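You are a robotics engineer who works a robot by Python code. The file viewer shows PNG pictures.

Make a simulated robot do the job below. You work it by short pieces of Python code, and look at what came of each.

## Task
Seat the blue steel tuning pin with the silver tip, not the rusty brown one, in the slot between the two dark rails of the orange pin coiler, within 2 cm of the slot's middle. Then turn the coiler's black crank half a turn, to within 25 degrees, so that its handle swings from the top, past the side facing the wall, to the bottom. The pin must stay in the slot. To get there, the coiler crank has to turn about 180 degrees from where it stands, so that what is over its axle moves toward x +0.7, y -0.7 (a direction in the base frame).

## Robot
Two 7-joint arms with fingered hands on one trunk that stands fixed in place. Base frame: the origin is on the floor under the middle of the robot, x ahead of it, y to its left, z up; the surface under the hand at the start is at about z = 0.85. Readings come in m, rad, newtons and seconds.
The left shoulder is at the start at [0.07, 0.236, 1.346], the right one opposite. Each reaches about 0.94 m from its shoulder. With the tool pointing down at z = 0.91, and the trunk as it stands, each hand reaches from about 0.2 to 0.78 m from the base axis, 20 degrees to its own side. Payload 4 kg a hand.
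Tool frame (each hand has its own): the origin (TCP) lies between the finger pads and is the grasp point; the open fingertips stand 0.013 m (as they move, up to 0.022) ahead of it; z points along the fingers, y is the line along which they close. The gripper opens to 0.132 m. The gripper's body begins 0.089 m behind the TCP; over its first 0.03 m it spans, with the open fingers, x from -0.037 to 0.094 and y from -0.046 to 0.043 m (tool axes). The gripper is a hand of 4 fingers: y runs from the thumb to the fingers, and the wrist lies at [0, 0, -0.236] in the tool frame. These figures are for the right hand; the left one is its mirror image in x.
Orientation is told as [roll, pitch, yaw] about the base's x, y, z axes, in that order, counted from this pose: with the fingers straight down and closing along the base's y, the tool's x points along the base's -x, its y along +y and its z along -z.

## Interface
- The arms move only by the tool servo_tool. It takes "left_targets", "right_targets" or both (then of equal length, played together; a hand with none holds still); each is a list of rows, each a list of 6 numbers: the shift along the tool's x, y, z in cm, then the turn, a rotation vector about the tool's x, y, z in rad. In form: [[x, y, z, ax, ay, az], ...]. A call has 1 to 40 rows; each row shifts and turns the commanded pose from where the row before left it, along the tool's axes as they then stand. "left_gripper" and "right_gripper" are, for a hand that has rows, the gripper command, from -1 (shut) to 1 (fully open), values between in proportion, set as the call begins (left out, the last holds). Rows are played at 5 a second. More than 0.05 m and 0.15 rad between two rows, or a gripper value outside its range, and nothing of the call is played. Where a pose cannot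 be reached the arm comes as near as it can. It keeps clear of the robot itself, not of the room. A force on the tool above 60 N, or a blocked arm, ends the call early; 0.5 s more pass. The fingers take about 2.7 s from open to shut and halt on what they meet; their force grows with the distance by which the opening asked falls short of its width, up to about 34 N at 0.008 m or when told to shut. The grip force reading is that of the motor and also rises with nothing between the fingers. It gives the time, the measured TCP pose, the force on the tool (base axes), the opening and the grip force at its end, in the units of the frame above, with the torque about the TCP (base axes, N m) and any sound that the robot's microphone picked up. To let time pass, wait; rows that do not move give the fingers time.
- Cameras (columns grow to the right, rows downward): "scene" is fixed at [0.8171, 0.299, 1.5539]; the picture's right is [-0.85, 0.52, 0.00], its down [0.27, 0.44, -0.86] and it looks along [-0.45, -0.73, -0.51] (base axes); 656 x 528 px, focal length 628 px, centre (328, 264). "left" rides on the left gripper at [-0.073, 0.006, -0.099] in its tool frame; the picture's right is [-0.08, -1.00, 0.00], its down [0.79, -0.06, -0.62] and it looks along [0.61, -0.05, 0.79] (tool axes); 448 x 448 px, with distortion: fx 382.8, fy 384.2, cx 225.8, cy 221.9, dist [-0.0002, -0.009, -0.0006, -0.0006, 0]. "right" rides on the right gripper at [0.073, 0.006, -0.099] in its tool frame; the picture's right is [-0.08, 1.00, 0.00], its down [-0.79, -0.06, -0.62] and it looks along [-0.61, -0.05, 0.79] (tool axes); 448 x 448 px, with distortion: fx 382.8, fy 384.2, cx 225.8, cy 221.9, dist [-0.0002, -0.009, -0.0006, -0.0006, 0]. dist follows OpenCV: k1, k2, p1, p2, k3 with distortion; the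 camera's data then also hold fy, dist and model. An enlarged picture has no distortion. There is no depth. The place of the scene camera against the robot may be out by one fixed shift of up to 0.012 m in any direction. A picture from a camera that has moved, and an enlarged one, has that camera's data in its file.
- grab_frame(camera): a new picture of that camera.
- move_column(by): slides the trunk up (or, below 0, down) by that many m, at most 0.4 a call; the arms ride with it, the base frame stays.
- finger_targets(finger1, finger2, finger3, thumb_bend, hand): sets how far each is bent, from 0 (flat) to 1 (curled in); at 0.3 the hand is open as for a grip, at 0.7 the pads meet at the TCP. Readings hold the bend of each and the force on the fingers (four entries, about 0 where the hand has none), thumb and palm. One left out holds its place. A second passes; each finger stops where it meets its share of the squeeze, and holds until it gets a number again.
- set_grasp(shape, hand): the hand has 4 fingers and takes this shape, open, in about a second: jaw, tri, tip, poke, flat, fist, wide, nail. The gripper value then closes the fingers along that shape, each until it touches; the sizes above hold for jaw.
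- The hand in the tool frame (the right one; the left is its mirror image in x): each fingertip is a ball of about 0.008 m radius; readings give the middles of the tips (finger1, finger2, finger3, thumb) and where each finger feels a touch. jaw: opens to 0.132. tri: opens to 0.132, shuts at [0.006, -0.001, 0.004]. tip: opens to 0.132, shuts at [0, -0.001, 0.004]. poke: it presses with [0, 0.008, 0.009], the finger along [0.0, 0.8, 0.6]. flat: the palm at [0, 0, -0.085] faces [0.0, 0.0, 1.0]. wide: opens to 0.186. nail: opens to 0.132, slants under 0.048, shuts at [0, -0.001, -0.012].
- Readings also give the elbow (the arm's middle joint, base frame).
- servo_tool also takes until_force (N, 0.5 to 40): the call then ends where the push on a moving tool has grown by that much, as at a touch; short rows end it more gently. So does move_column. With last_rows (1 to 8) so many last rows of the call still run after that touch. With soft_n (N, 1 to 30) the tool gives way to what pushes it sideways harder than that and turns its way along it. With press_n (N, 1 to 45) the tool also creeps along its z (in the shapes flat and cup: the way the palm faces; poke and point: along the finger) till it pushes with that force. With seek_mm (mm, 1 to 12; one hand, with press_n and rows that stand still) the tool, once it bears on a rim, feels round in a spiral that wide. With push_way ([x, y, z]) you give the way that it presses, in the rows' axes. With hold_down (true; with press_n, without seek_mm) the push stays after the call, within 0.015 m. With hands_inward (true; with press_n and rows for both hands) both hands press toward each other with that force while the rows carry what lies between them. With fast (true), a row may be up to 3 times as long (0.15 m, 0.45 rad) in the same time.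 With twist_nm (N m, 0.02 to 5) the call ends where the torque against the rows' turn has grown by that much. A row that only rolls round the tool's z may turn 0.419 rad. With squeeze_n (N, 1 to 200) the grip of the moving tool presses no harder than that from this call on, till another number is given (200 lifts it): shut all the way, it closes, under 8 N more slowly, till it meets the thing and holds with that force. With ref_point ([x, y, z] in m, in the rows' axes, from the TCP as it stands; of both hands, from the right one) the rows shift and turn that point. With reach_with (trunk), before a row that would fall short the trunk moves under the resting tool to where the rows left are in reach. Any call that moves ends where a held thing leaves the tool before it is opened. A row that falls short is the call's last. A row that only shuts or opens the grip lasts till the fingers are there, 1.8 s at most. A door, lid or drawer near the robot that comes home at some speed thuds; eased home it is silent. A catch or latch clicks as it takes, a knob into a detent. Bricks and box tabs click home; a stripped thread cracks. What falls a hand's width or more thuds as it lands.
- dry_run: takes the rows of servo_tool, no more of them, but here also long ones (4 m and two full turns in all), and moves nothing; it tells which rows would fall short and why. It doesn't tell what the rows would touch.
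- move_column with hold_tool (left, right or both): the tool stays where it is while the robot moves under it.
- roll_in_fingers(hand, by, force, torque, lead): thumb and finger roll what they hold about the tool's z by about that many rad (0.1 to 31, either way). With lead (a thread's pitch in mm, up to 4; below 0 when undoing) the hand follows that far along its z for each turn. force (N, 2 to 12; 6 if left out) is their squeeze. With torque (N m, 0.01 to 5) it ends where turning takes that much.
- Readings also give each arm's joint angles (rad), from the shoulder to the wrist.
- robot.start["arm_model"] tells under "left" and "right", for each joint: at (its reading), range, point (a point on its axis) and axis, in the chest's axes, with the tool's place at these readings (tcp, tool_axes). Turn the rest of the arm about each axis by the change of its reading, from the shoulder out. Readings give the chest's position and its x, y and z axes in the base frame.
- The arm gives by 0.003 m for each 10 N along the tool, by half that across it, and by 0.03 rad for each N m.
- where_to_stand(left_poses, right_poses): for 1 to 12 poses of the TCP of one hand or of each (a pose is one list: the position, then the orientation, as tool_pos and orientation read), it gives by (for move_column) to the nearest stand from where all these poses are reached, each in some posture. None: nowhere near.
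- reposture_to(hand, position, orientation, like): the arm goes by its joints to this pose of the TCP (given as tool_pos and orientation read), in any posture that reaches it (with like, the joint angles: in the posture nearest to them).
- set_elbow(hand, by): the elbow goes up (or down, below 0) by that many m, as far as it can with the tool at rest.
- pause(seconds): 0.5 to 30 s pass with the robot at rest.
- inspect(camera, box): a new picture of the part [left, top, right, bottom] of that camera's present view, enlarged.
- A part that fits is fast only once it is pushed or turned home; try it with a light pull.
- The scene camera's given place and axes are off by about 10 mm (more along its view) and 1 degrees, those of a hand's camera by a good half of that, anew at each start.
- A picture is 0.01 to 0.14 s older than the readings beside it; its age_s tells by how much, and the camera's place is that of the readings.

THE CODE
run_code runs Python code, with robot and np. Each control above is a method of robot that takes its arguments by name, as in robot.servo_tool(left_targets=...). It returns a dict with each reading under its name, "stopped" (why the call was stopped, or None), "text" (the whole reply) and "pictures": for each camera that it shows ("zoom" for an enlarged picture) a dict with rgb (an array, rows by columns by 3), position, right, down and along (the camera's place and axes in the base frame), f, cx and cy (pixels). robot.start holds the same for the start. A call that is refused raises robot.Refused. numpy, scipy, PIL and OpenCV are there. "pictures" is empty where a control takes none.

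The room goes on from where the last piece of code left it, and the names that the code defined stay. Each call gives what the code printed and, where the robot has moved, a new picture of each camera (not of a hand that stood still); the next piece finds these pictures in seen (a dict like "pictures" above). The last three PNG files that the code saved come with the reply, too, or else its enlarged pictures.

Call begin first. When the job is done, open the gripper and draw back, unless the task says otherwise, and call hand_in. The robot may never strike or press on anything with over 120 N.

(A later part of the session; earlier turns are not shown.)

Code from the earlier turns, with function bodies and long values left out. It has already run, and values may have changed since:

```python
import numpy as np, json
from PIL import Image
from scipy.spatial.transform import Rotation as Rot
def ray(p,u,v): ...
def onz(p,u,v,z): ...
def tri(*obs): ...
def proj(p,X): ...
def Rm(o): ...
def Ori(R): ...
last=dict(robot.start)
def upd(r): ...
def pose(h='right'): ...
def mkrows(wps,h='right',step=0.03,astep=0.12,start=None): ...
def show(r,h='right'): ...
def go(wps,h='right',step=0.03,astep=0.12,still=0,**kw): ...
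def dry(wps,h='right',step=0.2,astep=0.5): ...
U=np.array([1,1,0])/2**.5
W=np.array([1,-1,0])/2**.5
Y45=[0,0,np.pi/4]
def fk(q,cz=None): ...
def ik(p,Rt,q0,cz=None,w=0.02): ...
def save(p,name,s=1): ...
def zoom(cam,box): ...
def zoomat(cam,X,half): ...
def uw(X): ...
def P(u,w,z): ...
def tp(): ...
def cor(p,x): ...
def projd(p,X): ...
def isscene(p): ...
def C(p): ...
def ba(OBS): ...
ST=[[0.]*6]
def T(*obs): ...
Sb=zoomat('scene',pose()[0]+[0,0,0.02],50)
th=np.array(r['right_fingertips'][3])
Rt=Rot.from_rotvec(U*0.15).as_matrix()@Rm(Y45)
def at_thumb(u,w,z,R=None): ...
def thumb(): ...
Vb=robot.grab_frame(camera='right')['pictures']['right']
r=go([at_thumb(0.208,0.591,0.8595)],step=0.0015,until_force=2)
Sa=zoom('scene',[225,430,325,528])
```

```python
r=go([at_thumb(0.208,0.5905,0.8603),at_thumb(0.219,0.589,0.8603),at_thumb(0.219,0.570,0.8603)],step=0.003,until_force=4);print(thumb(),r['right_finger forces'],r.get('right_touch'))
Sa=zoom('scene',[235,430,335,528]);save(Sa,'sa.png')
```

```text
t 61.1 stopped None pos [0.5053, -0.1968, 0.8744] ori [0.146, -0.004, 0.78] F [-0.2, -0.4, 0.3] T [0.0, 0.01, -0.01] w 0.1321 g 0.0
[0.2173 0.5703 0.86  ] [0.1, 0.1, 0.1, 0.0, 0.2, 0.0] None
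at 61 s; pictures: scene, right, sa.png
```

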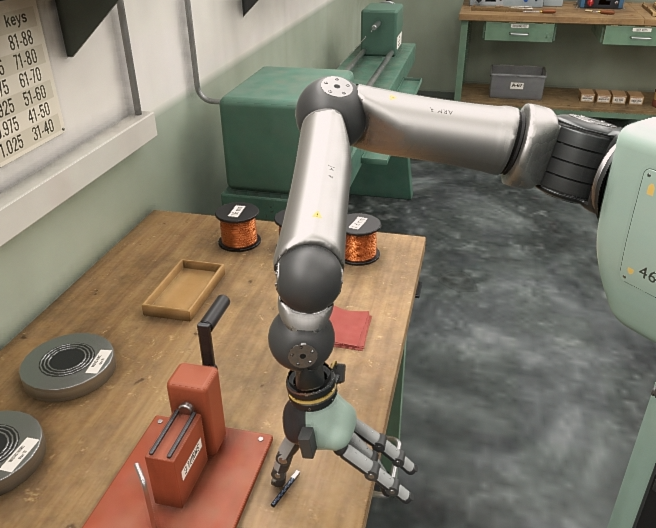

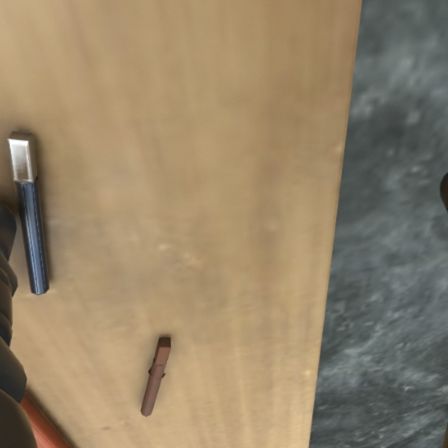

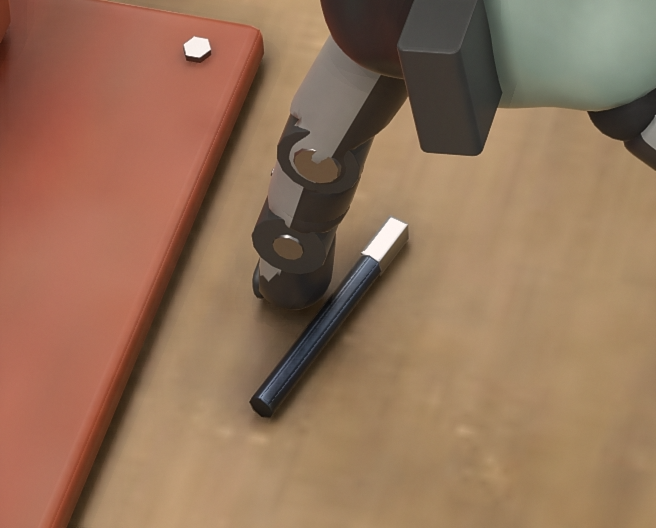

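```python
r=go([at_thumb(0.219,0.574,0.8603),at_thumb(0.226,0.574,0.8603),at_thumb(0.226,0.556,0.8603)],step=0.003,until_force=4);print(thumb())
r=go([at_thumb(0.226,0.562,0.863),at_thumb(0.226,0.562,0.90),(P(0.21,0.545,0.92),Y45)],step=0.012,still=2)
def pinpix(Vp):
    return Vp
Va=robot.grab_frame(camera='right')['pictures']['right'];save(Va,'va.png',2)
Sa=zoom('scene',[245,430,345,528]);save(Sa,'sa.png')
```

```text
t 63.6 stopped None pos [0.502, -0.1808, 0.8756] ori [0.154, -0.001, 0.791] F [0.8, -0.7, -0.3] T [-0.03, 0.03, -0.04] w 0.1321 g 0.0
[0.2271 0.5566 0.8606]
t 66.1 stopped None pos [0.5325, -0.2367, 0.9215] ori [-0.001, 0.001, 0.782] F [0.2, -0.2, 0.3] T [0.02, 0.0, 0.0] w 0.1321 g 0.1
at 66 s; pictures: scene, right, va.png, sa.png
```

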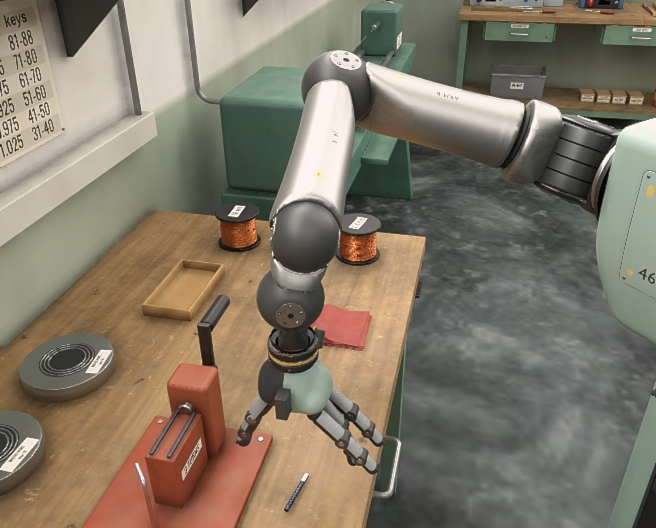

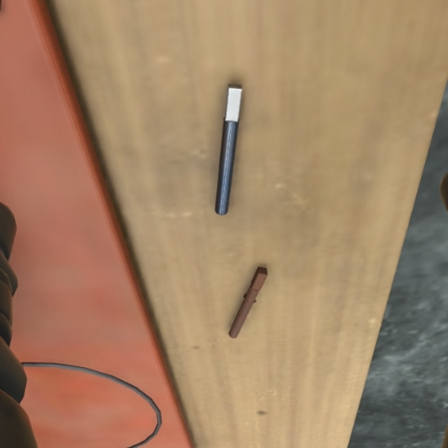

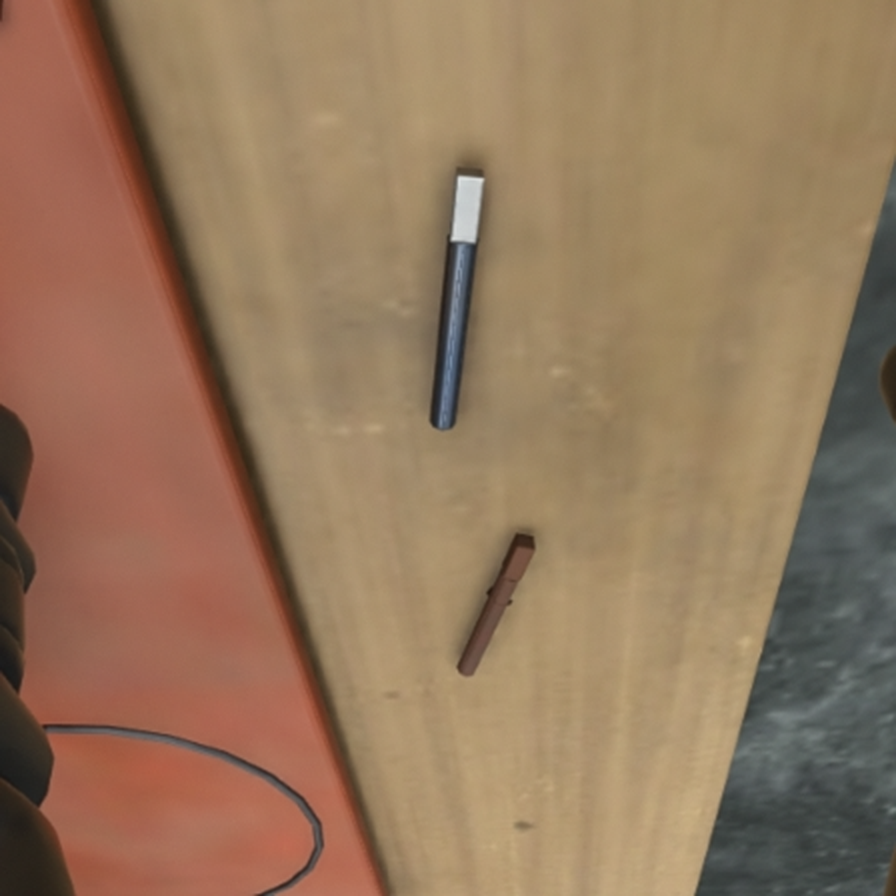

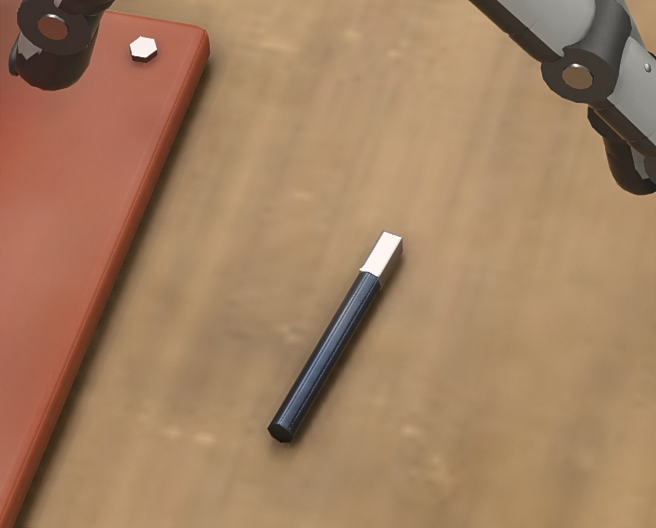

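```python
Sx=uw(onz(C(Va),470/2,176/2,0.857));Ex=uw(onz(C(Va),443/2,424/2,0.857));print(Sx,Ex,T((Va,235,88),(Sa,393,234)),T((Va,221.5,212),(Sa,281,424)))
pc=(Sx+Ex)/2;d=P(*(Ex-Sx));yaw=np.arctan2(d[1],d[0]);print(pc,yaw)
def Rg(yaw,tilt):
    a=np.array([np.cos(yaw),np.sin(yaw),0]);return Rot.from_rotvec(a*tilt).as_matrix()@Rm([0,0,yaw])
RG1=Rg(yaw,0.05)
mid=np.array([0,-0.001,0.0045])
def at_mid(X,R): return (np.array(X)-R@mid,R)
r=go([at_mid(P(pc[0]+0.0005,pc[1],0.90),RG1)],still=10,right_gripper=-0.72);print(r['right_fingertips'])
r=go([at_mid(P(pc[0]+0.0005,pc[1],0.872),RG1)],step=0.01)
r=go([at_mid(P(pc[0]+0.0005,pc[1],0.854),RG1)],step=0.0015,until_force=2)
def tips():
    p,R=pose();return [uw(p+R@np.array(last['right_fingertips'][i])) for i in (1,3)]
print(tips(),r['right_finger forces'],r.get('right_touch'))
Sa=zoom('scene',[255,440,335,520]);save(Sa,'sa.png')
```

```text
[0.1941 0.5367 0.857 ] [0.2552 0.5478 0.857 ] (array([0.1947, 0.5366, 0.8553]), array([0.0001, 0.0001])) (array([0.2567, 0.5481, 0.855 ]), array([0.0001, 0.0001]))
[0.2246 0.5423 0.857 ] 0.6052319465059945
t 69.0 stopped None pos [0.5429, -0.2229, 0.9032] ori [0.051, 0.002, 0.612] F [0.0, 0.0, 0.6] T [0.01, 0.03, 0.0] w 0.0201 g 0.0
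[[0.0226, 0.0989, -0.0091], [-0.0005, 0.0128, 0.0044], [-0.023, 0.1008, -0.0116], [-0.0004, -0.02, 0.0033]]
t 70.0 stopped None pos [0.5428, -0.2235, 0.8753] ori [0.052, 0.001, 0.602] F [-0.5, -0.7, 0.2] T [-0.02, 0.01, 0.02] w 0.0199 g 0.0
t 72.6 stopped stopped in row 10 (right hand): the force on the tool changed by as much as was asked; the commanded pose now lies on the row's line, as far along as the tool got pos [0.5421, -0.2226, 0.8664] ori [0.05, 0.002, 0.601] F [0.8, -0.1, 1.3] T [-0.03, -0.01, 0.02] w 0.0179 g 0.1
[array([0.229 , 0.5236, 0.8626]), array([0.2223, 0.5592, 0.862 ])] [0.0, 0.0, 0.0, 0.0, 1.1, 0.1] [None, None, None, [-0.0011, -0.0203, 0.0156]]
at 73 s; pictures: scene, right, sa.png
```

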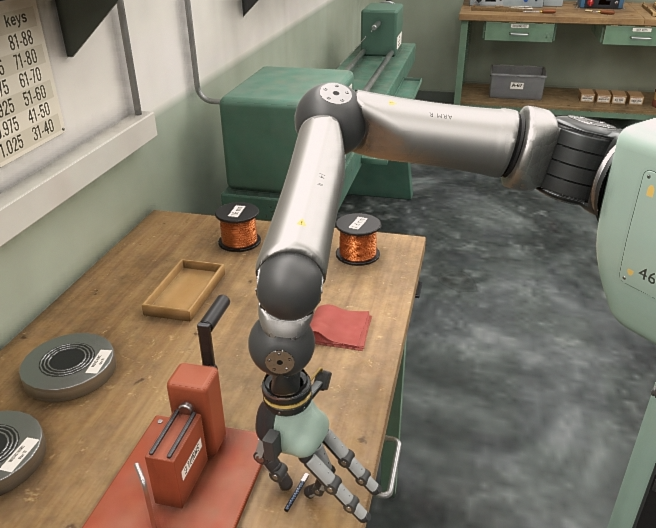

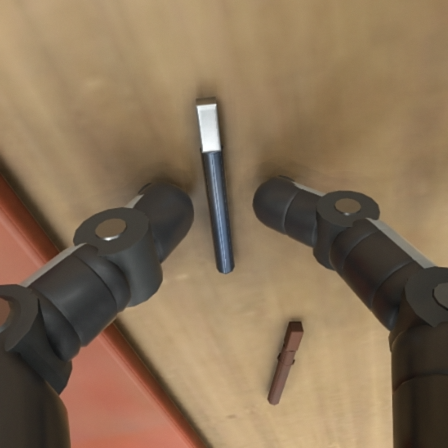

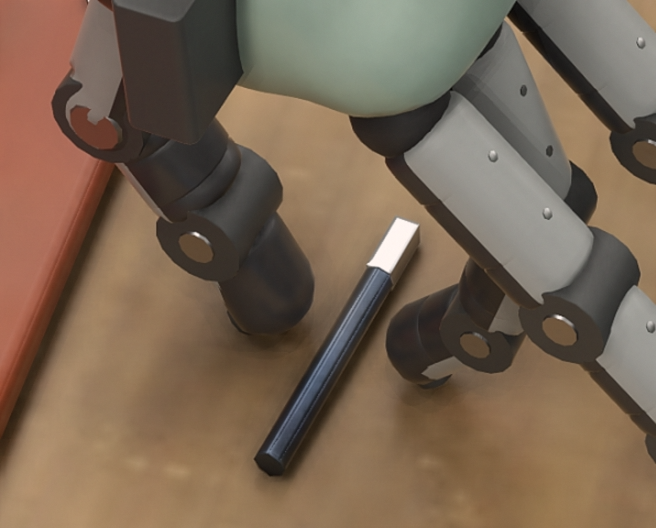

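```python
r=go([at_mid(P(pc[0],pc[1],0.915),RG1)],step=0.015)
r=upd(robot.set_grasp(shape='nail',hand='right'))
RG1=Rg(yaw,0.06)
mid=np.array([0,-0.002,-0.012])
r=go([at_mid(P(pc[0]+0.0005,pc[1],0.905),RG1)],still=12,right_gripper=-0.74);print(r['right_fingertips'])
r=go([at_mid(P(pc[0]+0.0005,pc[1],0.872),RG1)],step=0.01)
r=go([at_mid(P(pc[0]+0.0005,pc[1],0.854),RG1)],step=0.0015,until_force=2)
print(tips(),r['right_finger forces'],r.get('right_touch'))
r=upd(robot.servo_tool(right_targets=ST*5,press_n=4));show(r);print(tips(),r['right_finger forces'],r.get('right_touch'),r['right_fingertips'])
Sa=zoom('scene',[255,440,335,520]);save(Sa,'sa.png')
```

```text
t 73.7 stopped None pos [0.5417, -0.2255, 0.9187] ori [0.045, -0.005, 0.604] F [-1.2, 0.8, -0.8] T [0.01, -0.05, 0.02] w 0.0175 g 0.0
t 77.7 stopped None pos [0.5408, -0.2229, 0.8922] ori [0.063, -0.004, 0.601] F [-0.3, -0.1, 0.0] T [0.0, 0.02, 0.01] w 0.0177 g 0.1
[[0.0227, 0.1013, -0.01], [0.0007, 0.0155, -0.0113], [-0.0226, 0.0985, -0.0083], [-0.0002, -0.0197, -0.0119]]
t 79.0 stopped None pos [0.5435, -0.2213, 0.859] ori [0.065, -0.002, 0.611] F [-0.1, -0.7, 0.0] T [0.0, 0.01, 0.01] w 0.0186 g 0.1
t 81.8 stopped stopped in row 12 (right hand): the force on the tool changed by as much as was asked; the commanded pose now lies on the row's line, as far along as the tool got pos [0.5402, -0.2221, 0.8479] ori [0.053, 0.004, 0.609] F [0.5, -0.3, 1.3] T [0.03, -0.01, 0.0] w 0.0183 g 0.0
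[array([0.2275, 0.5229, 0.8604]), array([0.2215, 0.5575, 0.8597])] [0.0, 0.0, 0.0, 0.0, 1.1, 0.0] [None, None, None, [0.0001, -0.019, -0.0033]]
t 83.2 stopped None pos [0.5405, -0.2225, 0.8475] ori [0.05, 0.003, 0.609] F [0.3, -1.1, 4.3] T [-0.05, -0.07, 0.0] w 0.0182 g 0.0
[array([0.2274, 0.5233, 0.8599]), array([0.2214, 0.5579, 0.8594])] [0.0, 0.0, 0.0, 0.0, 4.7, 0.0] [None, None, None, [-0.0004, -0.0172, -0.0044]] [[0.0227, 0.1013, -0.01], [0.0004, 0.017, -0.0116], [-0.0235, 0.1032, -0.0129], [0.0002, -0.0181, -0.0128]]
at 83 s; pictures: scene, right, sa.png
```

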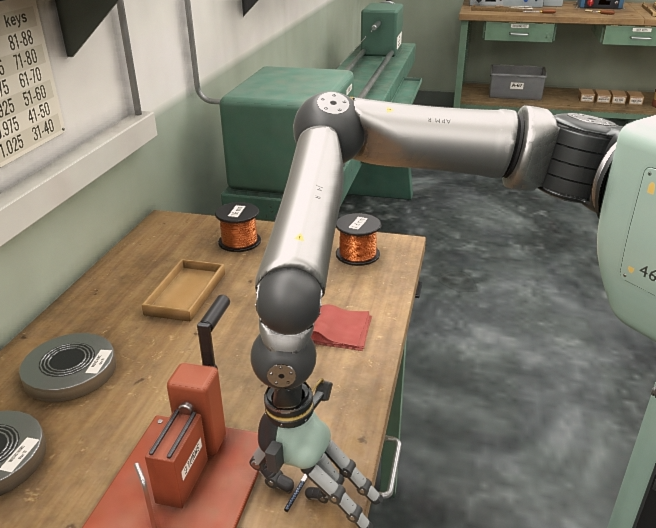

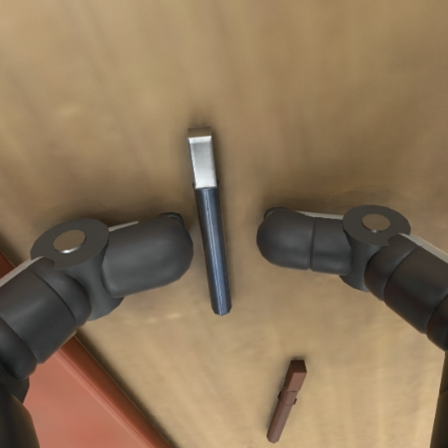

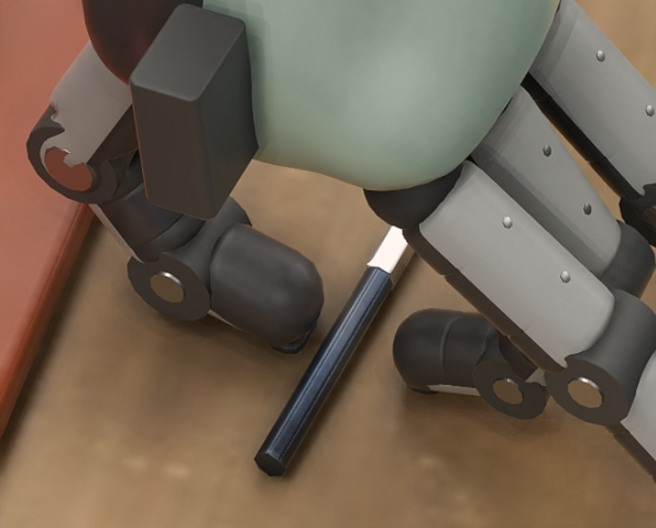

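```python
RG1=Rg(yaw,0.03);mid=np.array([0,-0.0005,-0.012])
r=go([at_mid(P(pc[0]+0.0005,pc[1]+0.0008,0.8625),RG1)],step=0.002,still=1)
r=upd(robot.servo_tool(right_targets=ST*7,press_n=4));show(r);print(tips(),r['right_finger forces'],r.get('right_touch'),r['right_fingertips'])
r=upd(robot.servo_tool(right_targets=ST*8,press_n=5,squeeze_n=3,right_gripper=-1));show(r);print(tips(),r['right_finger forces'],r.get('right_touch'),r['right_fingertips'])
H=[zoom('right',[160,110,290,330])]
p,R=pose()
r=go([(p+[0,0,0.007],R)],step=0.004,still=1);print(r['right_finger forces'],r.get('right_touch'),r['right_fingertips'])
H.append(zoom('right',[160,110,290,330]))
for i in range(3):
    r=upd(robot.pause(seconds=2));show(r);print(r['right_finger forces'],r.get('right_touch'),r['right_fingertips'][1::2])
    H.append(zoom('right',[160,110,290,330]))
def strip(H,name,cols=slice(110,340)): Image.fromarray(np.hstack([h['rgb'][:,cols] for h in H])).save(name)
strip(H,'h.png')
```

```text
t 84.4 stopped None pos [0.5413, -0.2242, 0.8495] ori [0.038, 0.0, 0.602] F [-0.4, -0.2, 0.3] T [0.04, 0.03, -0.01] w 0.0177 g 0.0
t 86.0 stopped None pos [0.5428, -0.2228, 0.8485] ori [0.036, 0.0, 0.597] F [-0.7, -1.1, 4.9] T [-0.08, -0.04, 0.01] w 0.0183 g 0.1
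[array([0.229 , 0.525 , 0.8607]), array([0.2231, 0.5589, 0.8612])] [0.0, 0.0, 0.1, 0.1, 5.0, 0.1] [None, None, None, [0.0002, -0.0176, -0.0041]] [[0.0227, 0.1013, -0.01], [0.0004, 0.017, -0.0116], [-0.0235, 0.1032, -0.0129], [-0.0002, -0.0174, -0.0133]]
t 88.6 stopped None pos [0.5432, -0.2224, 0.8466] ori [0.042, -0.003, 0.601] F [0.5, 0.6, 3.9] T [0.19, 0.03, 0.02] w 0.0033 g 3.4
[array([0.2285, 0.5343, 0.8583]), array([0.2244, 0.5549, 0.8589])] [0.0, 2.4, 2.1, 0.0, 3.9, 0.0] [None, [0.0003, 0.0023, -0.01], [-0.0235, 0.0936, 0.0009], [-0.0005, -0.0086, -0.0077]] [[0.0232, 0.0962, -0.007], [-0.0004, 0.0077, -0.0114], [-0.0229, 0.0949, -0.0053], [-0.0001, -0.0132, -0.0129]]
t 89.3 stopped None pos [0.5423, -0.2236, 0.8524] ori [0.041, -0.003, 0.602] F [0.2, 0.0, -0.3] T [-0.02, 0.01, 0.01] w 0.0021 g 3.4
[0.1, 2.1, 0.0, 0.1, 2.6, 0.0] [None, [-0.0003, 0.0011, -0.0036], None, [-0.0001, -0.006, -0.0059]] [[0.0232, 0.0962, -0.007], [0.0, 0.007, -0.0107], [-0.0235, 0.0909, -0.0027], [0.0002, -0.0111, -0.0138]]
t 91.3 stopped None pos [0.5423, -0.2236, 0.8523] ori [0.039, -0.002, 0.602] F [-0.1, -0.5, 1.0] T [0.0, 0.01, -0.01] w 0.0021 g 3.1
[0.0, 2.3, 0.2, 0.1, 2.7, 0.0] [None, [-0.0007, 0.0016, -0.0038], None, [-0.0006, -0.006, -0.0049]] [[0.0, 0.007, -0.0107], [0.0002, -0.0111, -0.0138]]
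t 93.3 stopped None pos [0.5423, -0.2236, 0.8523] ori [0.039, -0.002, 0.602] F [-0.3, -0.9, 1.6] T [0.0, 0.0, 0.0] w 0.0021 g 3.2
[0.0, 2.3, 0.1, 0.1, 2.7, 0.0] [None, [-0.0001, 0.0012, -0.0035], None, [-0.0009, -0.006, -0.0051]] [[0.0, 0.007, -0.0107], [0.0002, -0.0111, -0.0138]]
t 95.3 stopped None pos [0.5423, -0.2236, 0.8523] ori [0.039, -0.002, 0.602] F [1.1, -0.8, 0.4] T [0.0, 0.03, 0.02] w 0.0021 g 2.9
[0.0, 2.4, 0.1, 0.1, 2.7, 0.0] [None, [-0.0003, 0.0022, -0.0044], None, [0.0003, -0.0063, -0.0055]] [[0.0, 0.007, -0.0107], [0.0002, -0.0111, -0.0138]]
at 95 s; pictures: scene, right, h.png
```

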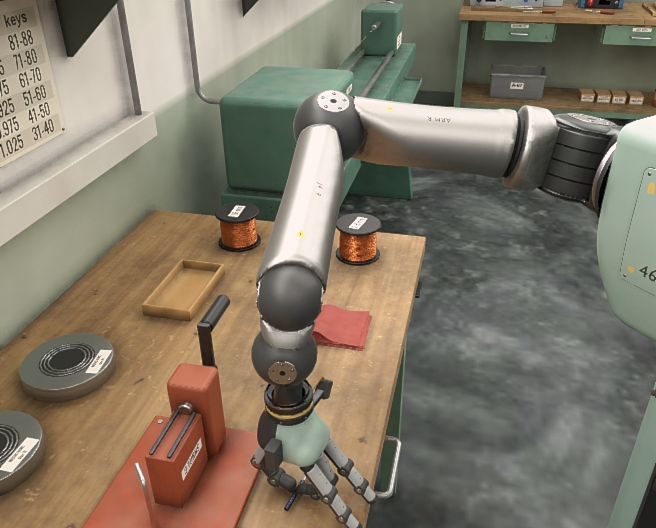

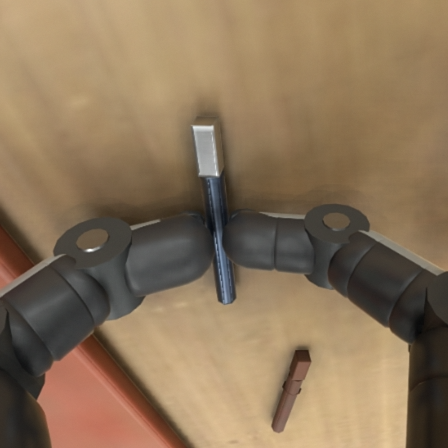

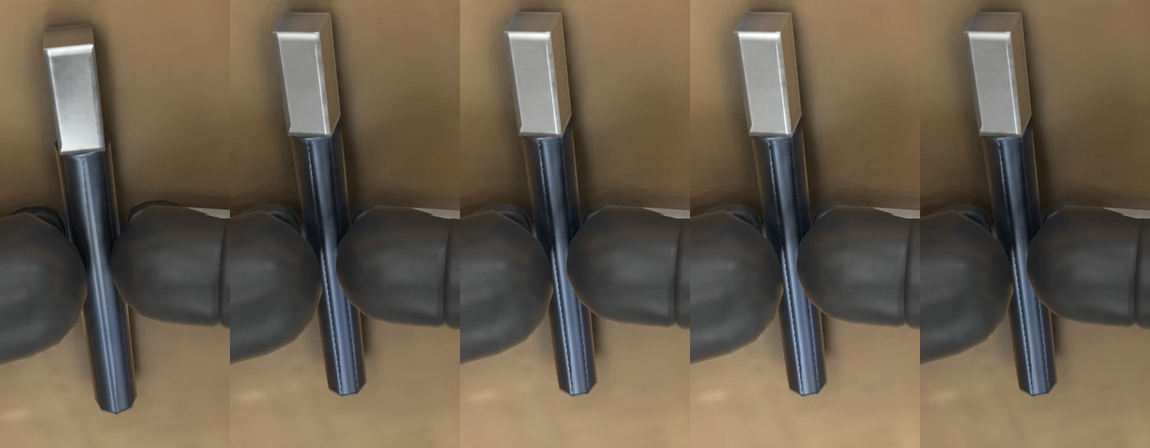

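```python
def st(r): print(r['right_finger forces'],r.get('right_touch'),r['right_fingertips'][1::2])
p,R=pose();H=[H[-1]]
r=go([(p+[0,0,0.008],R)],step=0.004,still=1);st(r);H.append(zoom('right',[160,110,290,330]))
Sa=zoom('scene',[255,440,335,520]);save(Sa,'sa.png')
if not r['stopped']:
    p,R=pose()
    r=go([(p-0.03*U,R),(p,R),(p-0.02*U-0.012*W,R),(p,R)],step=0.008,still=1);st(r);H.append(zoom('right',[160,110,290,330]))
strip(H,'h.png')
```

```text
t 96.1 stopped None pos [0.5424, -0.2235, 0.8595] ori [0.039, -0.002, 0.602] F [0.3, 0.2, -0.7] T [-0.01, 0.01, 0.02] w 0.002 g 2.8
[0.1, 1.9, 0.0, 0.0, 2.4, 0.1] [None, [-0.0002, 0.0025, -0.0043], None, [0.0001, -0.0058, -0.0041]] [[0.0, 0.007, -0.0107], [0.0002, -0.0111, -0.0138]]
t 99.3 stopped None pos [0.5423, -0.223, 0.8593] ori [0.038, 0.002, 0.598] F [0.1, 0.0, -0.3] T [-0.01, -0.02, 0.0] w 0.002 g 2.9
[0.1, 2.0, 0.0, 0.1, 2.3, 0.0] [None, [-0.0004, 0.0013, -0.0037], None, [0.0006, -0.0063, -0.0044]] [[0.0, 0.007, -0.0107], [0.0002, -0.0111, -0.0138]]
at 99 s; pictures: scene, right, sa.png, h.png
```

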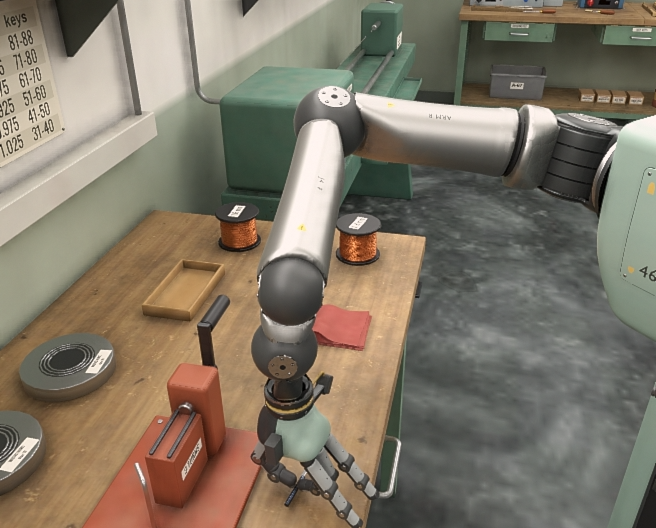

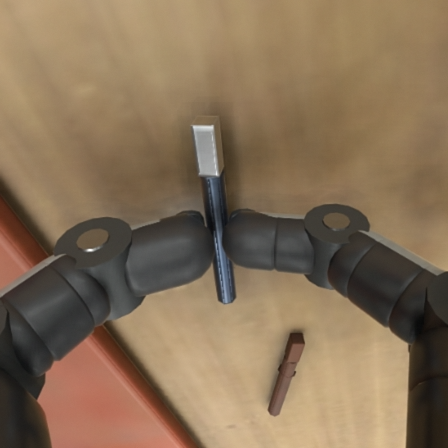

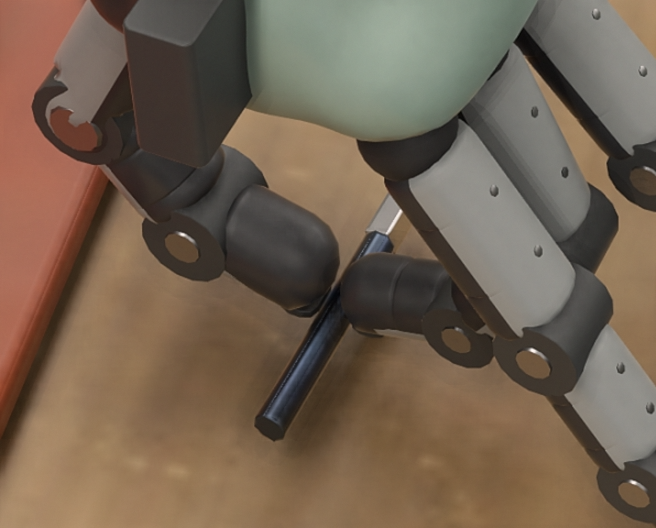

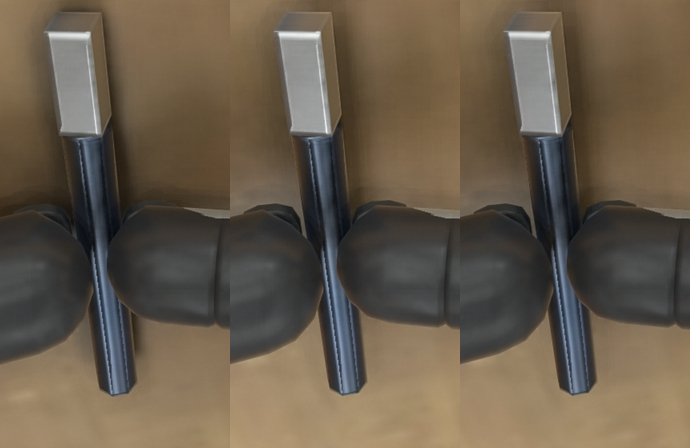

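```python
RP=Rg(np.pi/4,0.03);pint=np.array([0,-0.002,-0.0045])
def at_pin(u,w,z,R=RP): return (P(u,w,z)-R@pint,R)
wp=[at_pin(0.251,0.575,0.975),at_pin(0.251,0.595,0.985),at_pin(0.251,0.6965,0.985)]
print(len(mkrows(wp,step=0.008)))
r=go(wp,step=0.008,astep=0.03,still=2);st(r)
p,R=pose();print(uw(p+R@pint))
H=[H[-1],zoom('right',[160,110,290,330])]
V8=robot.grab_frame(camera='right')['pictures']['right'];save(V8,'v8.png',2)
S8=zoomat('scene',P(0.25,0.6965,0.97),55);save(S8,'s8.png');strip(H,'h.png')
```

```text
31
t 106.0 stopped None pos [0.6687, -0.3138, 0.9806] ori [0.025, 0.004, 0.792] F [0.3, -0.4, -0.4] T [-0.01, -0.02, 0.01] w 0.0019 g 2.8
[0.1, 2.0, 0.0, 0.0, 2.1, 0.1] [None, [0.0002, 0.0002, -0.0049], None, [-0.0005, -0.0059, -0.0042]] [[0.0, 0.007, -0.0107], [0.0002, -0.0111, -0.0138]]
[0.251  0.6968 0.985 ]
at 106 s; pictures: scene, right, v8.png, s8.png, h.png
```

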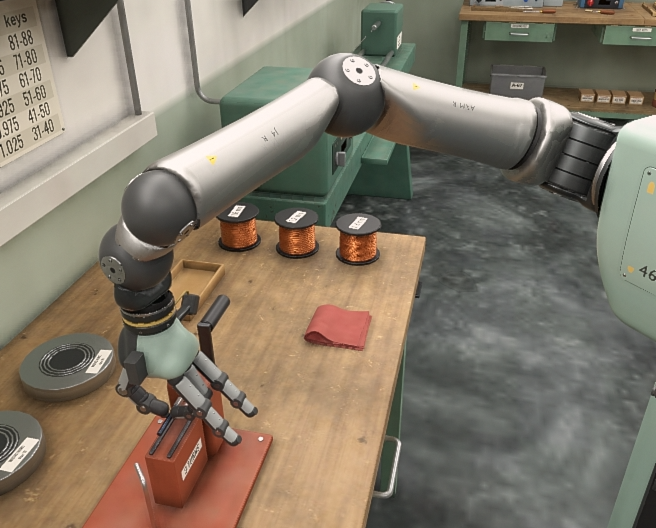

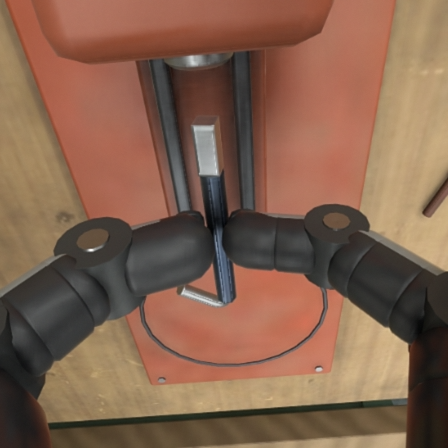

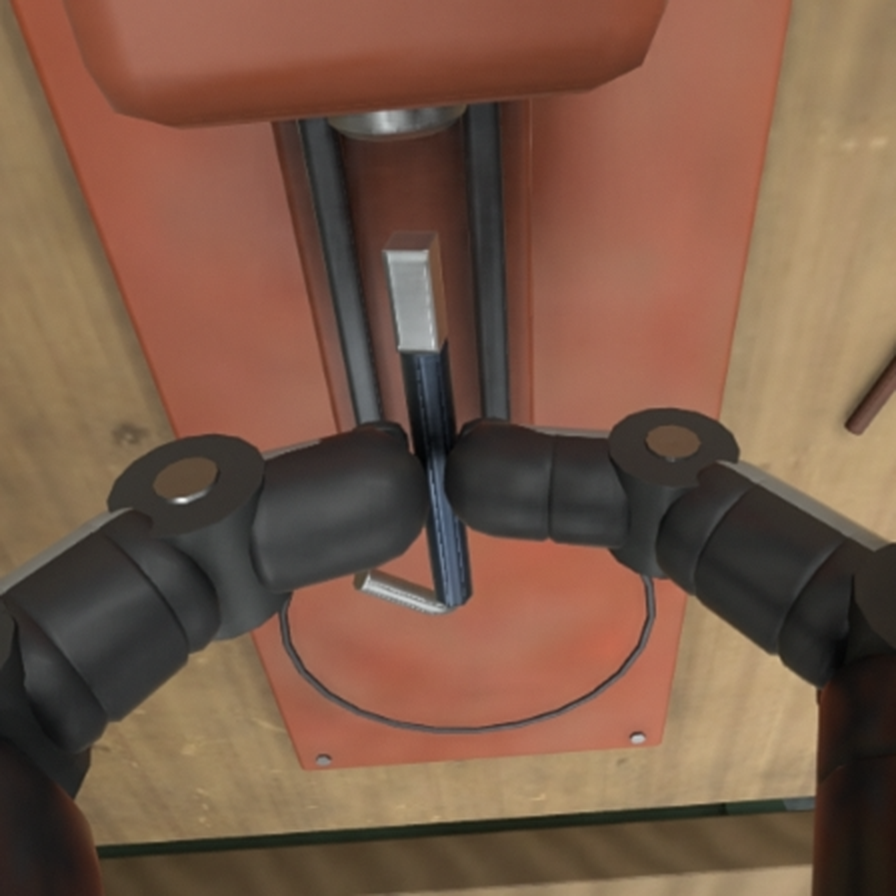

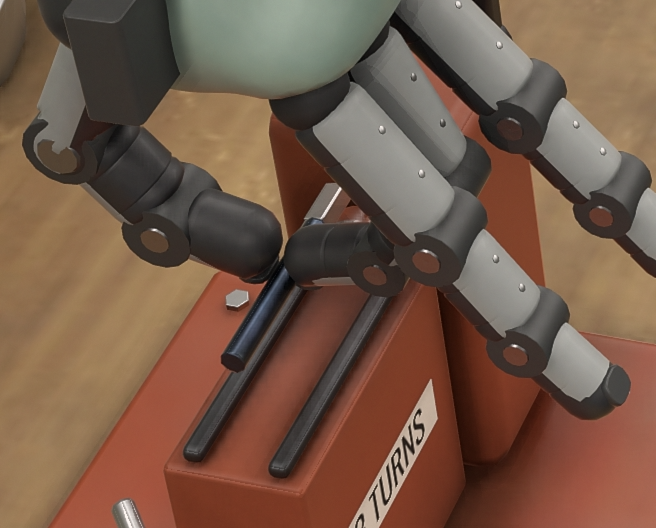

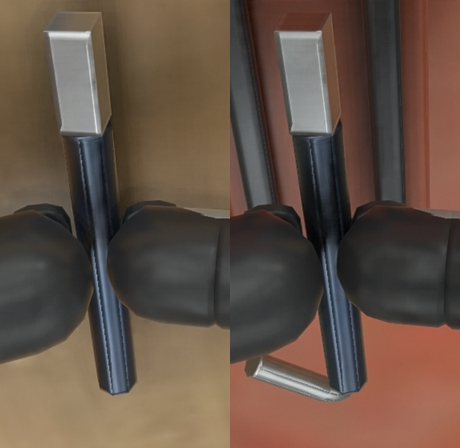

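```python
for a in [(318,130),(368,410),(484,115),(495,405)]: print('rail',uw(onz(C(V8),a[0]/2,a[1]/2,0.953)))
print('spindle front top',uw(onz(C(V8),398/2,137/2,0.970)))
print('pin S',T((V8,408/2,250/2),(S8,329,187)),'pin E',T((V8,454/2,598/2),(S8,234,353)))
r=go([at_pin(0.2515,0.6965,0.967)],step=0.005,until_force=3);st(r)
p,R=pose();print(uw(p+R@pint))
if not r['stopped']:
    r=go([at_pin(0.2515,0.6965,0.948)],step=0.0012,until_force=1.5);st(r)
    p,R=pose();print(uw(p+R@pint))
V8b=robot.grab_frame(camera='right')['pictures']['right'];save(V8b,'v8.png',2)
S8b=zoomat('scene',P(0.25,0.6965,0.96),42);save(S8b,'s8.png')
```

```text
rail [0.2153 0.7089 0.953 ]
rail [0.2661 0.7088 0.953 ]
rail [0.2152 0.6845 0.953 ]
rail [0.2672 0.685  0.953 ]
spindle front top [0.2122 0.6964 0.97  ]
pin S (array([0.2211, 0.697 , 0.9851]), array([0.0013, 0.0013])) pin E (array([0.2833, 0.6953, 0.9852]), array([0.0004, 0.0004]))
t 107.4 stopped None pos [0.6691, -0.312, 0.9643] ori [0.028, -0.005, 0.785] F [0.7, 0.6, 0.3] T [0.01, 0.02, -0.01] w 0.0019 g 2.9
[0.1, 1.9, 0.0, 0.0, 2.0, 0.1] [None, [0.0002, 0.0011, -0.0051], None, [0.0003, -0.0056, -0.0037]] [[0.0, 0.007, -0.0107], [0.0002, -0.0111, -0.0138]]
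[0.2525 0.6959 0.9687]
t 110.1 stopped stopped in row 11 (right hand): the force on the tool changed by as much as was asked; the commanded pose now lies on the row's line, as far along as the tool got pos [0.6685, -0.3135, 0.9525] ori [0.037, -0.003, 0.786] F [-1.3, -0.6, 0.8] T [0.0, -0.03, -0.01] w 0.002 g 2.8
[0.0, 2.1, 0.0, 0.1, 2.6, 0.0] [None, [0.0001, 0.0016, -0.0056], None, [0.0005, -0.0055, -0.0042]] [[0.0, 0.007, -0.0107], [0.0002, -0.0111, -0.0138]]
[0.251  0.6965 0.9569]
at 110 s; pictures: scene, right, v8.png, s8.png
```

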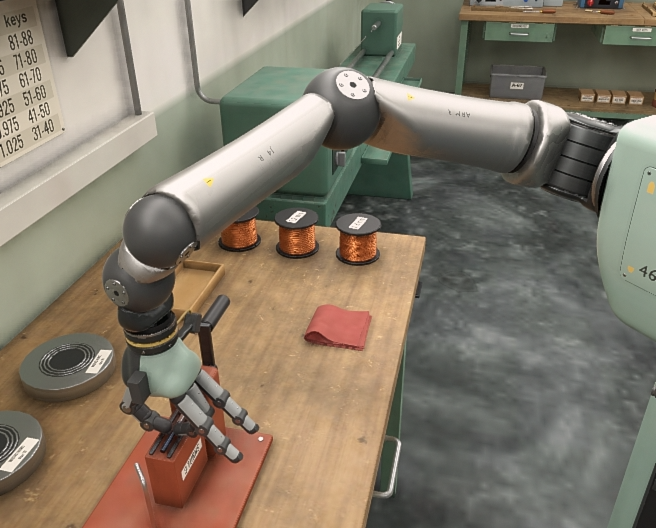

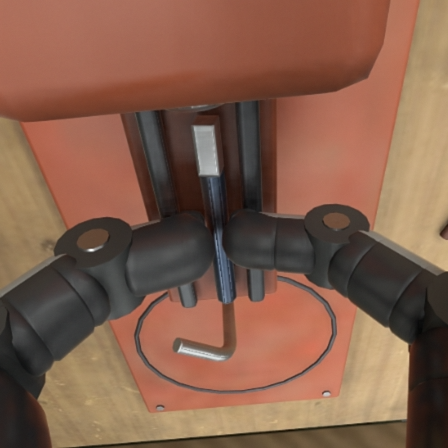

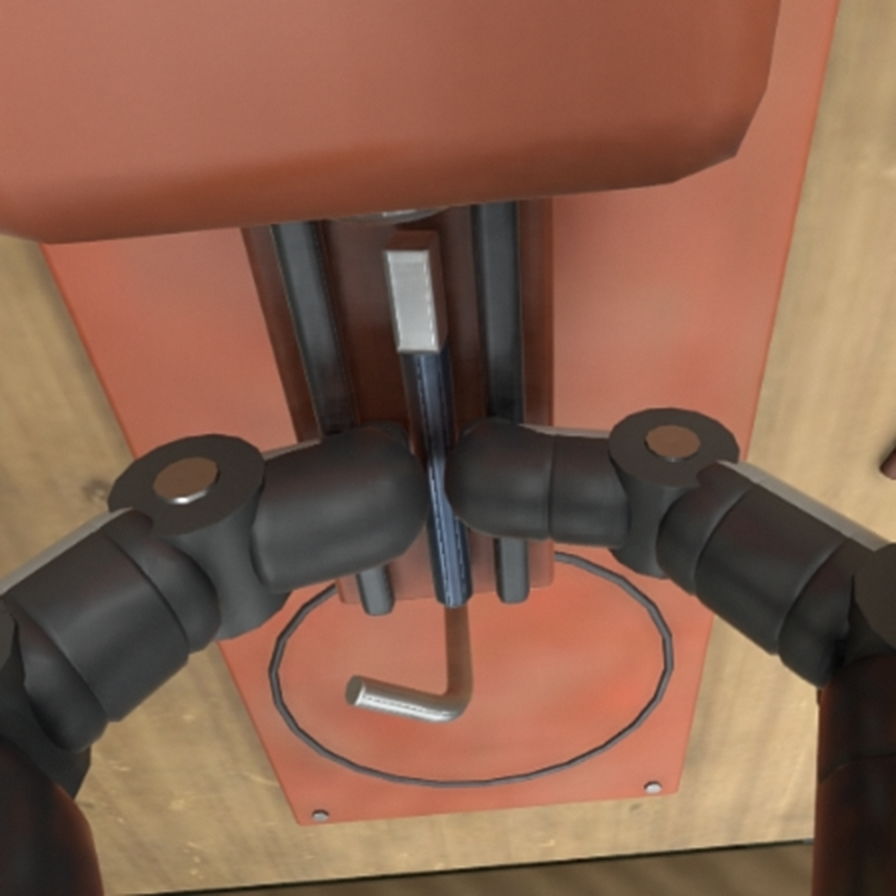

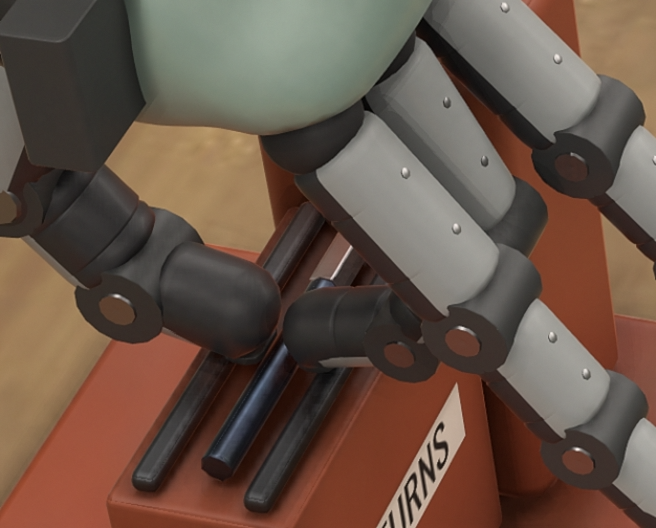

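```python
r=upd(robot.servo_tool(right_targets=ST*6,right_gripper=-0.8));show(r);st(r);print(r['text'][-200:])
V8c=robot.grab_frame(camera='right')['pictures']['right'];save(V8c,'v8c.png',2)
p,R=pose()
r=go([(p+[0,0,0.01],R)],step=0.004);st(r)
r=go([(p+[0,0,0.06],R)],step=0.012,still=1)
V8d=robot.grab_frame(camera='right')['pictures']['right'];save(V8d,'v8.png',2)
S8d=zoomat('scene',P(0.25,0.6965,0.96),42);save(S8d,'s8.png')
```

```text
t 112.5 stopped None pos [0.6685, -0.3134, 0.9526] ori [0.037, -0.003, 0.786] F [0.4, 0.2, 0.7] T [0.01, 0.02, -0.02] w 0.0132 g 0.1
[0.1, 0.0, 0.1, 0.1, 0.1, 0.0] None [[0.0002, 0.0145, -0.0105], [-0.0003, -0.0164, -0.0131]]
t the tool's z of: [3.316, -2.967]
trunk travel left (down, up): [-0.707, 0.233]
chest position: [0.0058, -0.0005, 1.2283]
chest axes: [[1.0, 0.0, -0.0036], [0.0, 1.0, 0.0002], [0.0036, -0.0002, 1.0]]
t 113.6 stopped None pos [0.6681, -0.313, 0.9625] ori [0.037, -0.003, 0.786] F [-0.5, 1.2, -0.1] T [-0.04, -0.02, 0.03] w 0.0128 g 0.0
[0.1, 0.0, 0.1, 0.1, 0.0, 0.0] None [[0.0002, 0.0145, -0.0105], [-0.0003, -0.0164, -0.0131]]
t 115.8 stopped None pos [0.6686, -0.3128, 1.0114] ori [0.037, -0.003, 0.786] F [0.2, 0.1, 0.0] T [-0.02, 0.04, -0.03] w 0.0128 g 0.1
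at 116 s; pictures: scene, right, v8c.png, v8.png, s8.png
```

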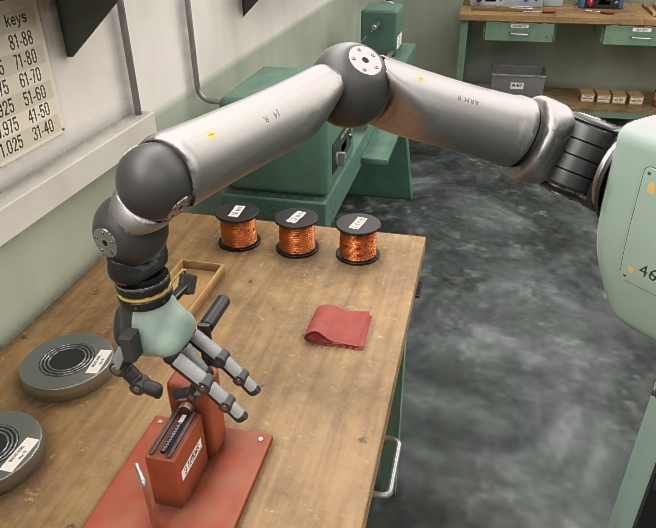

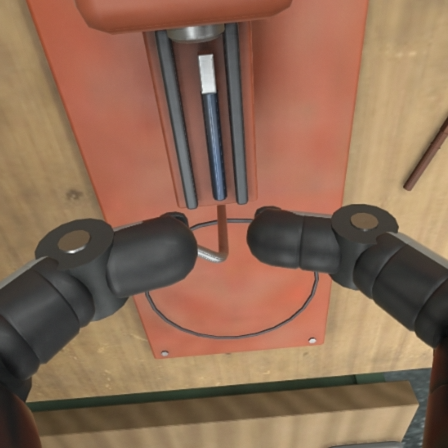

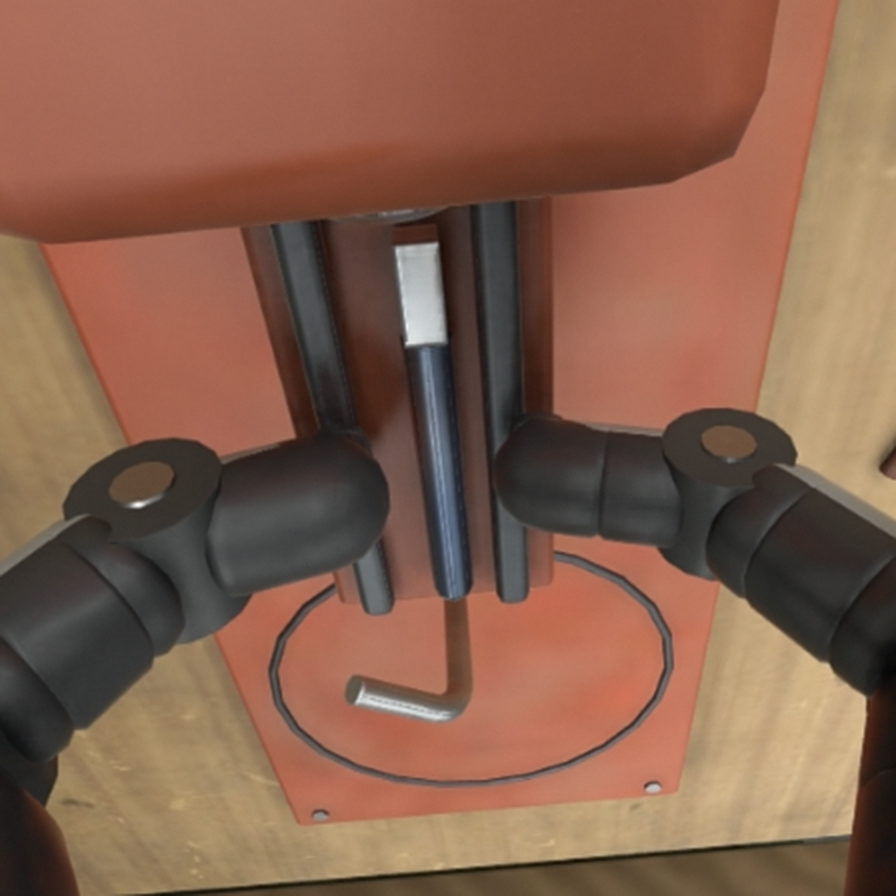

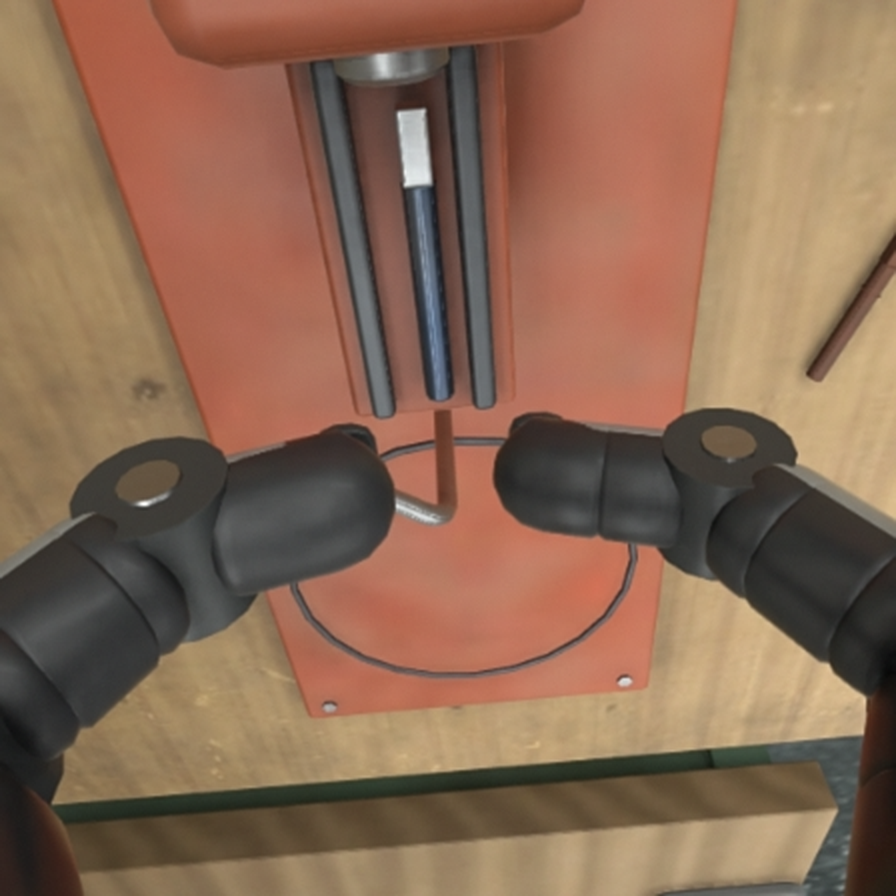

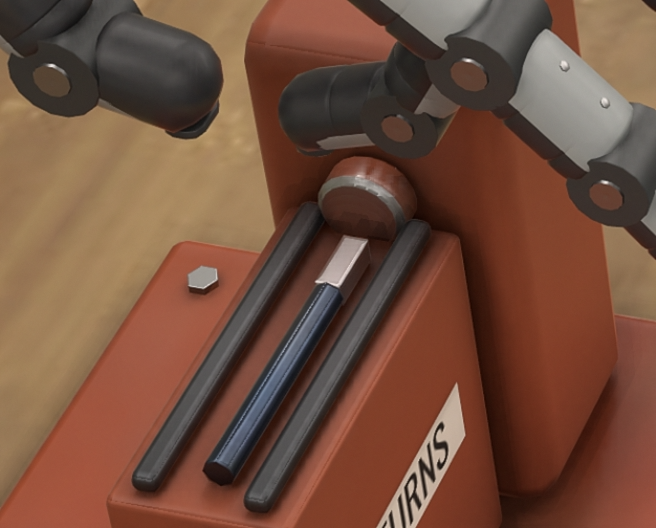

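```python
a=T((V8d,412/2,110/2),(S8d,355,238))[0];b=T((V8d,440/2,392/2),(S8d,219,464))[0];print('pin',a,b,(a+b)/2)
print('rail ends',T((V8d,384/2,410/2),(S8d,146,481)),T((V8d,484/2,400/2),(S8d,259,502)))
wp=[(P(0.251,0.69,1.10),Y45),(P(0.20,0.69,1.12),Y45),(P(0.0,0.695,1.12),Y45)]
dry(wp+[(P(-0.03,0.695,1.05),Y45)])
r=go(wp,step=0.025)
r=upd(robot.set_grasp(shape='jaw',hand='right'))
r=go([(P(-0.03,0.695,1.06),Y45)],step=0.02,still=2,right_gripper=1)
K1=robot.grab_frame(camera='right')['pictures']['right'];save(K1,'k1.png',2)
KS=zoom('scene',[150,280,270,400]);save(KS,'ks.png')
```

```text
pin [0.22   0.6958 0.9547] [0.2827 0.6965 0.9532] [0.2514 0.6962 0.954 ]
rail ends (array([0.288 , 0.7102, 0.9508]), array([0.0002, 0.0002])) (array([0.2879, 0.6861, 0.9506]), array([0.0003, 0.0003]))
right hand would fall short: row 4, 5 (row 4: joint 3, 5 at its end (1 is at the shoulder); short by 0.056 m and 0.0 rad; another posture of the arm reaches the last pose; with reach_with the robot looks for a place from which the rows are in reach)
right fingertips at the last pose, as now bent (base frame): [[0.381, -0.457, 1.063], [0.46, -0.503, 1.062], [0.414, -0.424, 1.063], [0.482, -0.525, 1.065]]
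t 119.5 stopped None pos [0.5303, -0.4505, 1.1199] ori [-0.003, 0.001, 0.786] F [-0.1, -0.1, 0.2] T [0.01, -0.03, -0.01] w 0.0128 g 0.1
t 121.3 stopped None pos [0.5206, -0.4588, 1.1095] ori [-0.01, 0.0, 0.784] F [0.7, -0.1, 0.0] T [0.0, 0.0, 0.0] w 0.1304 g 0.0
at 121 s; pictures: scene, right, k1.png, ks.png
```

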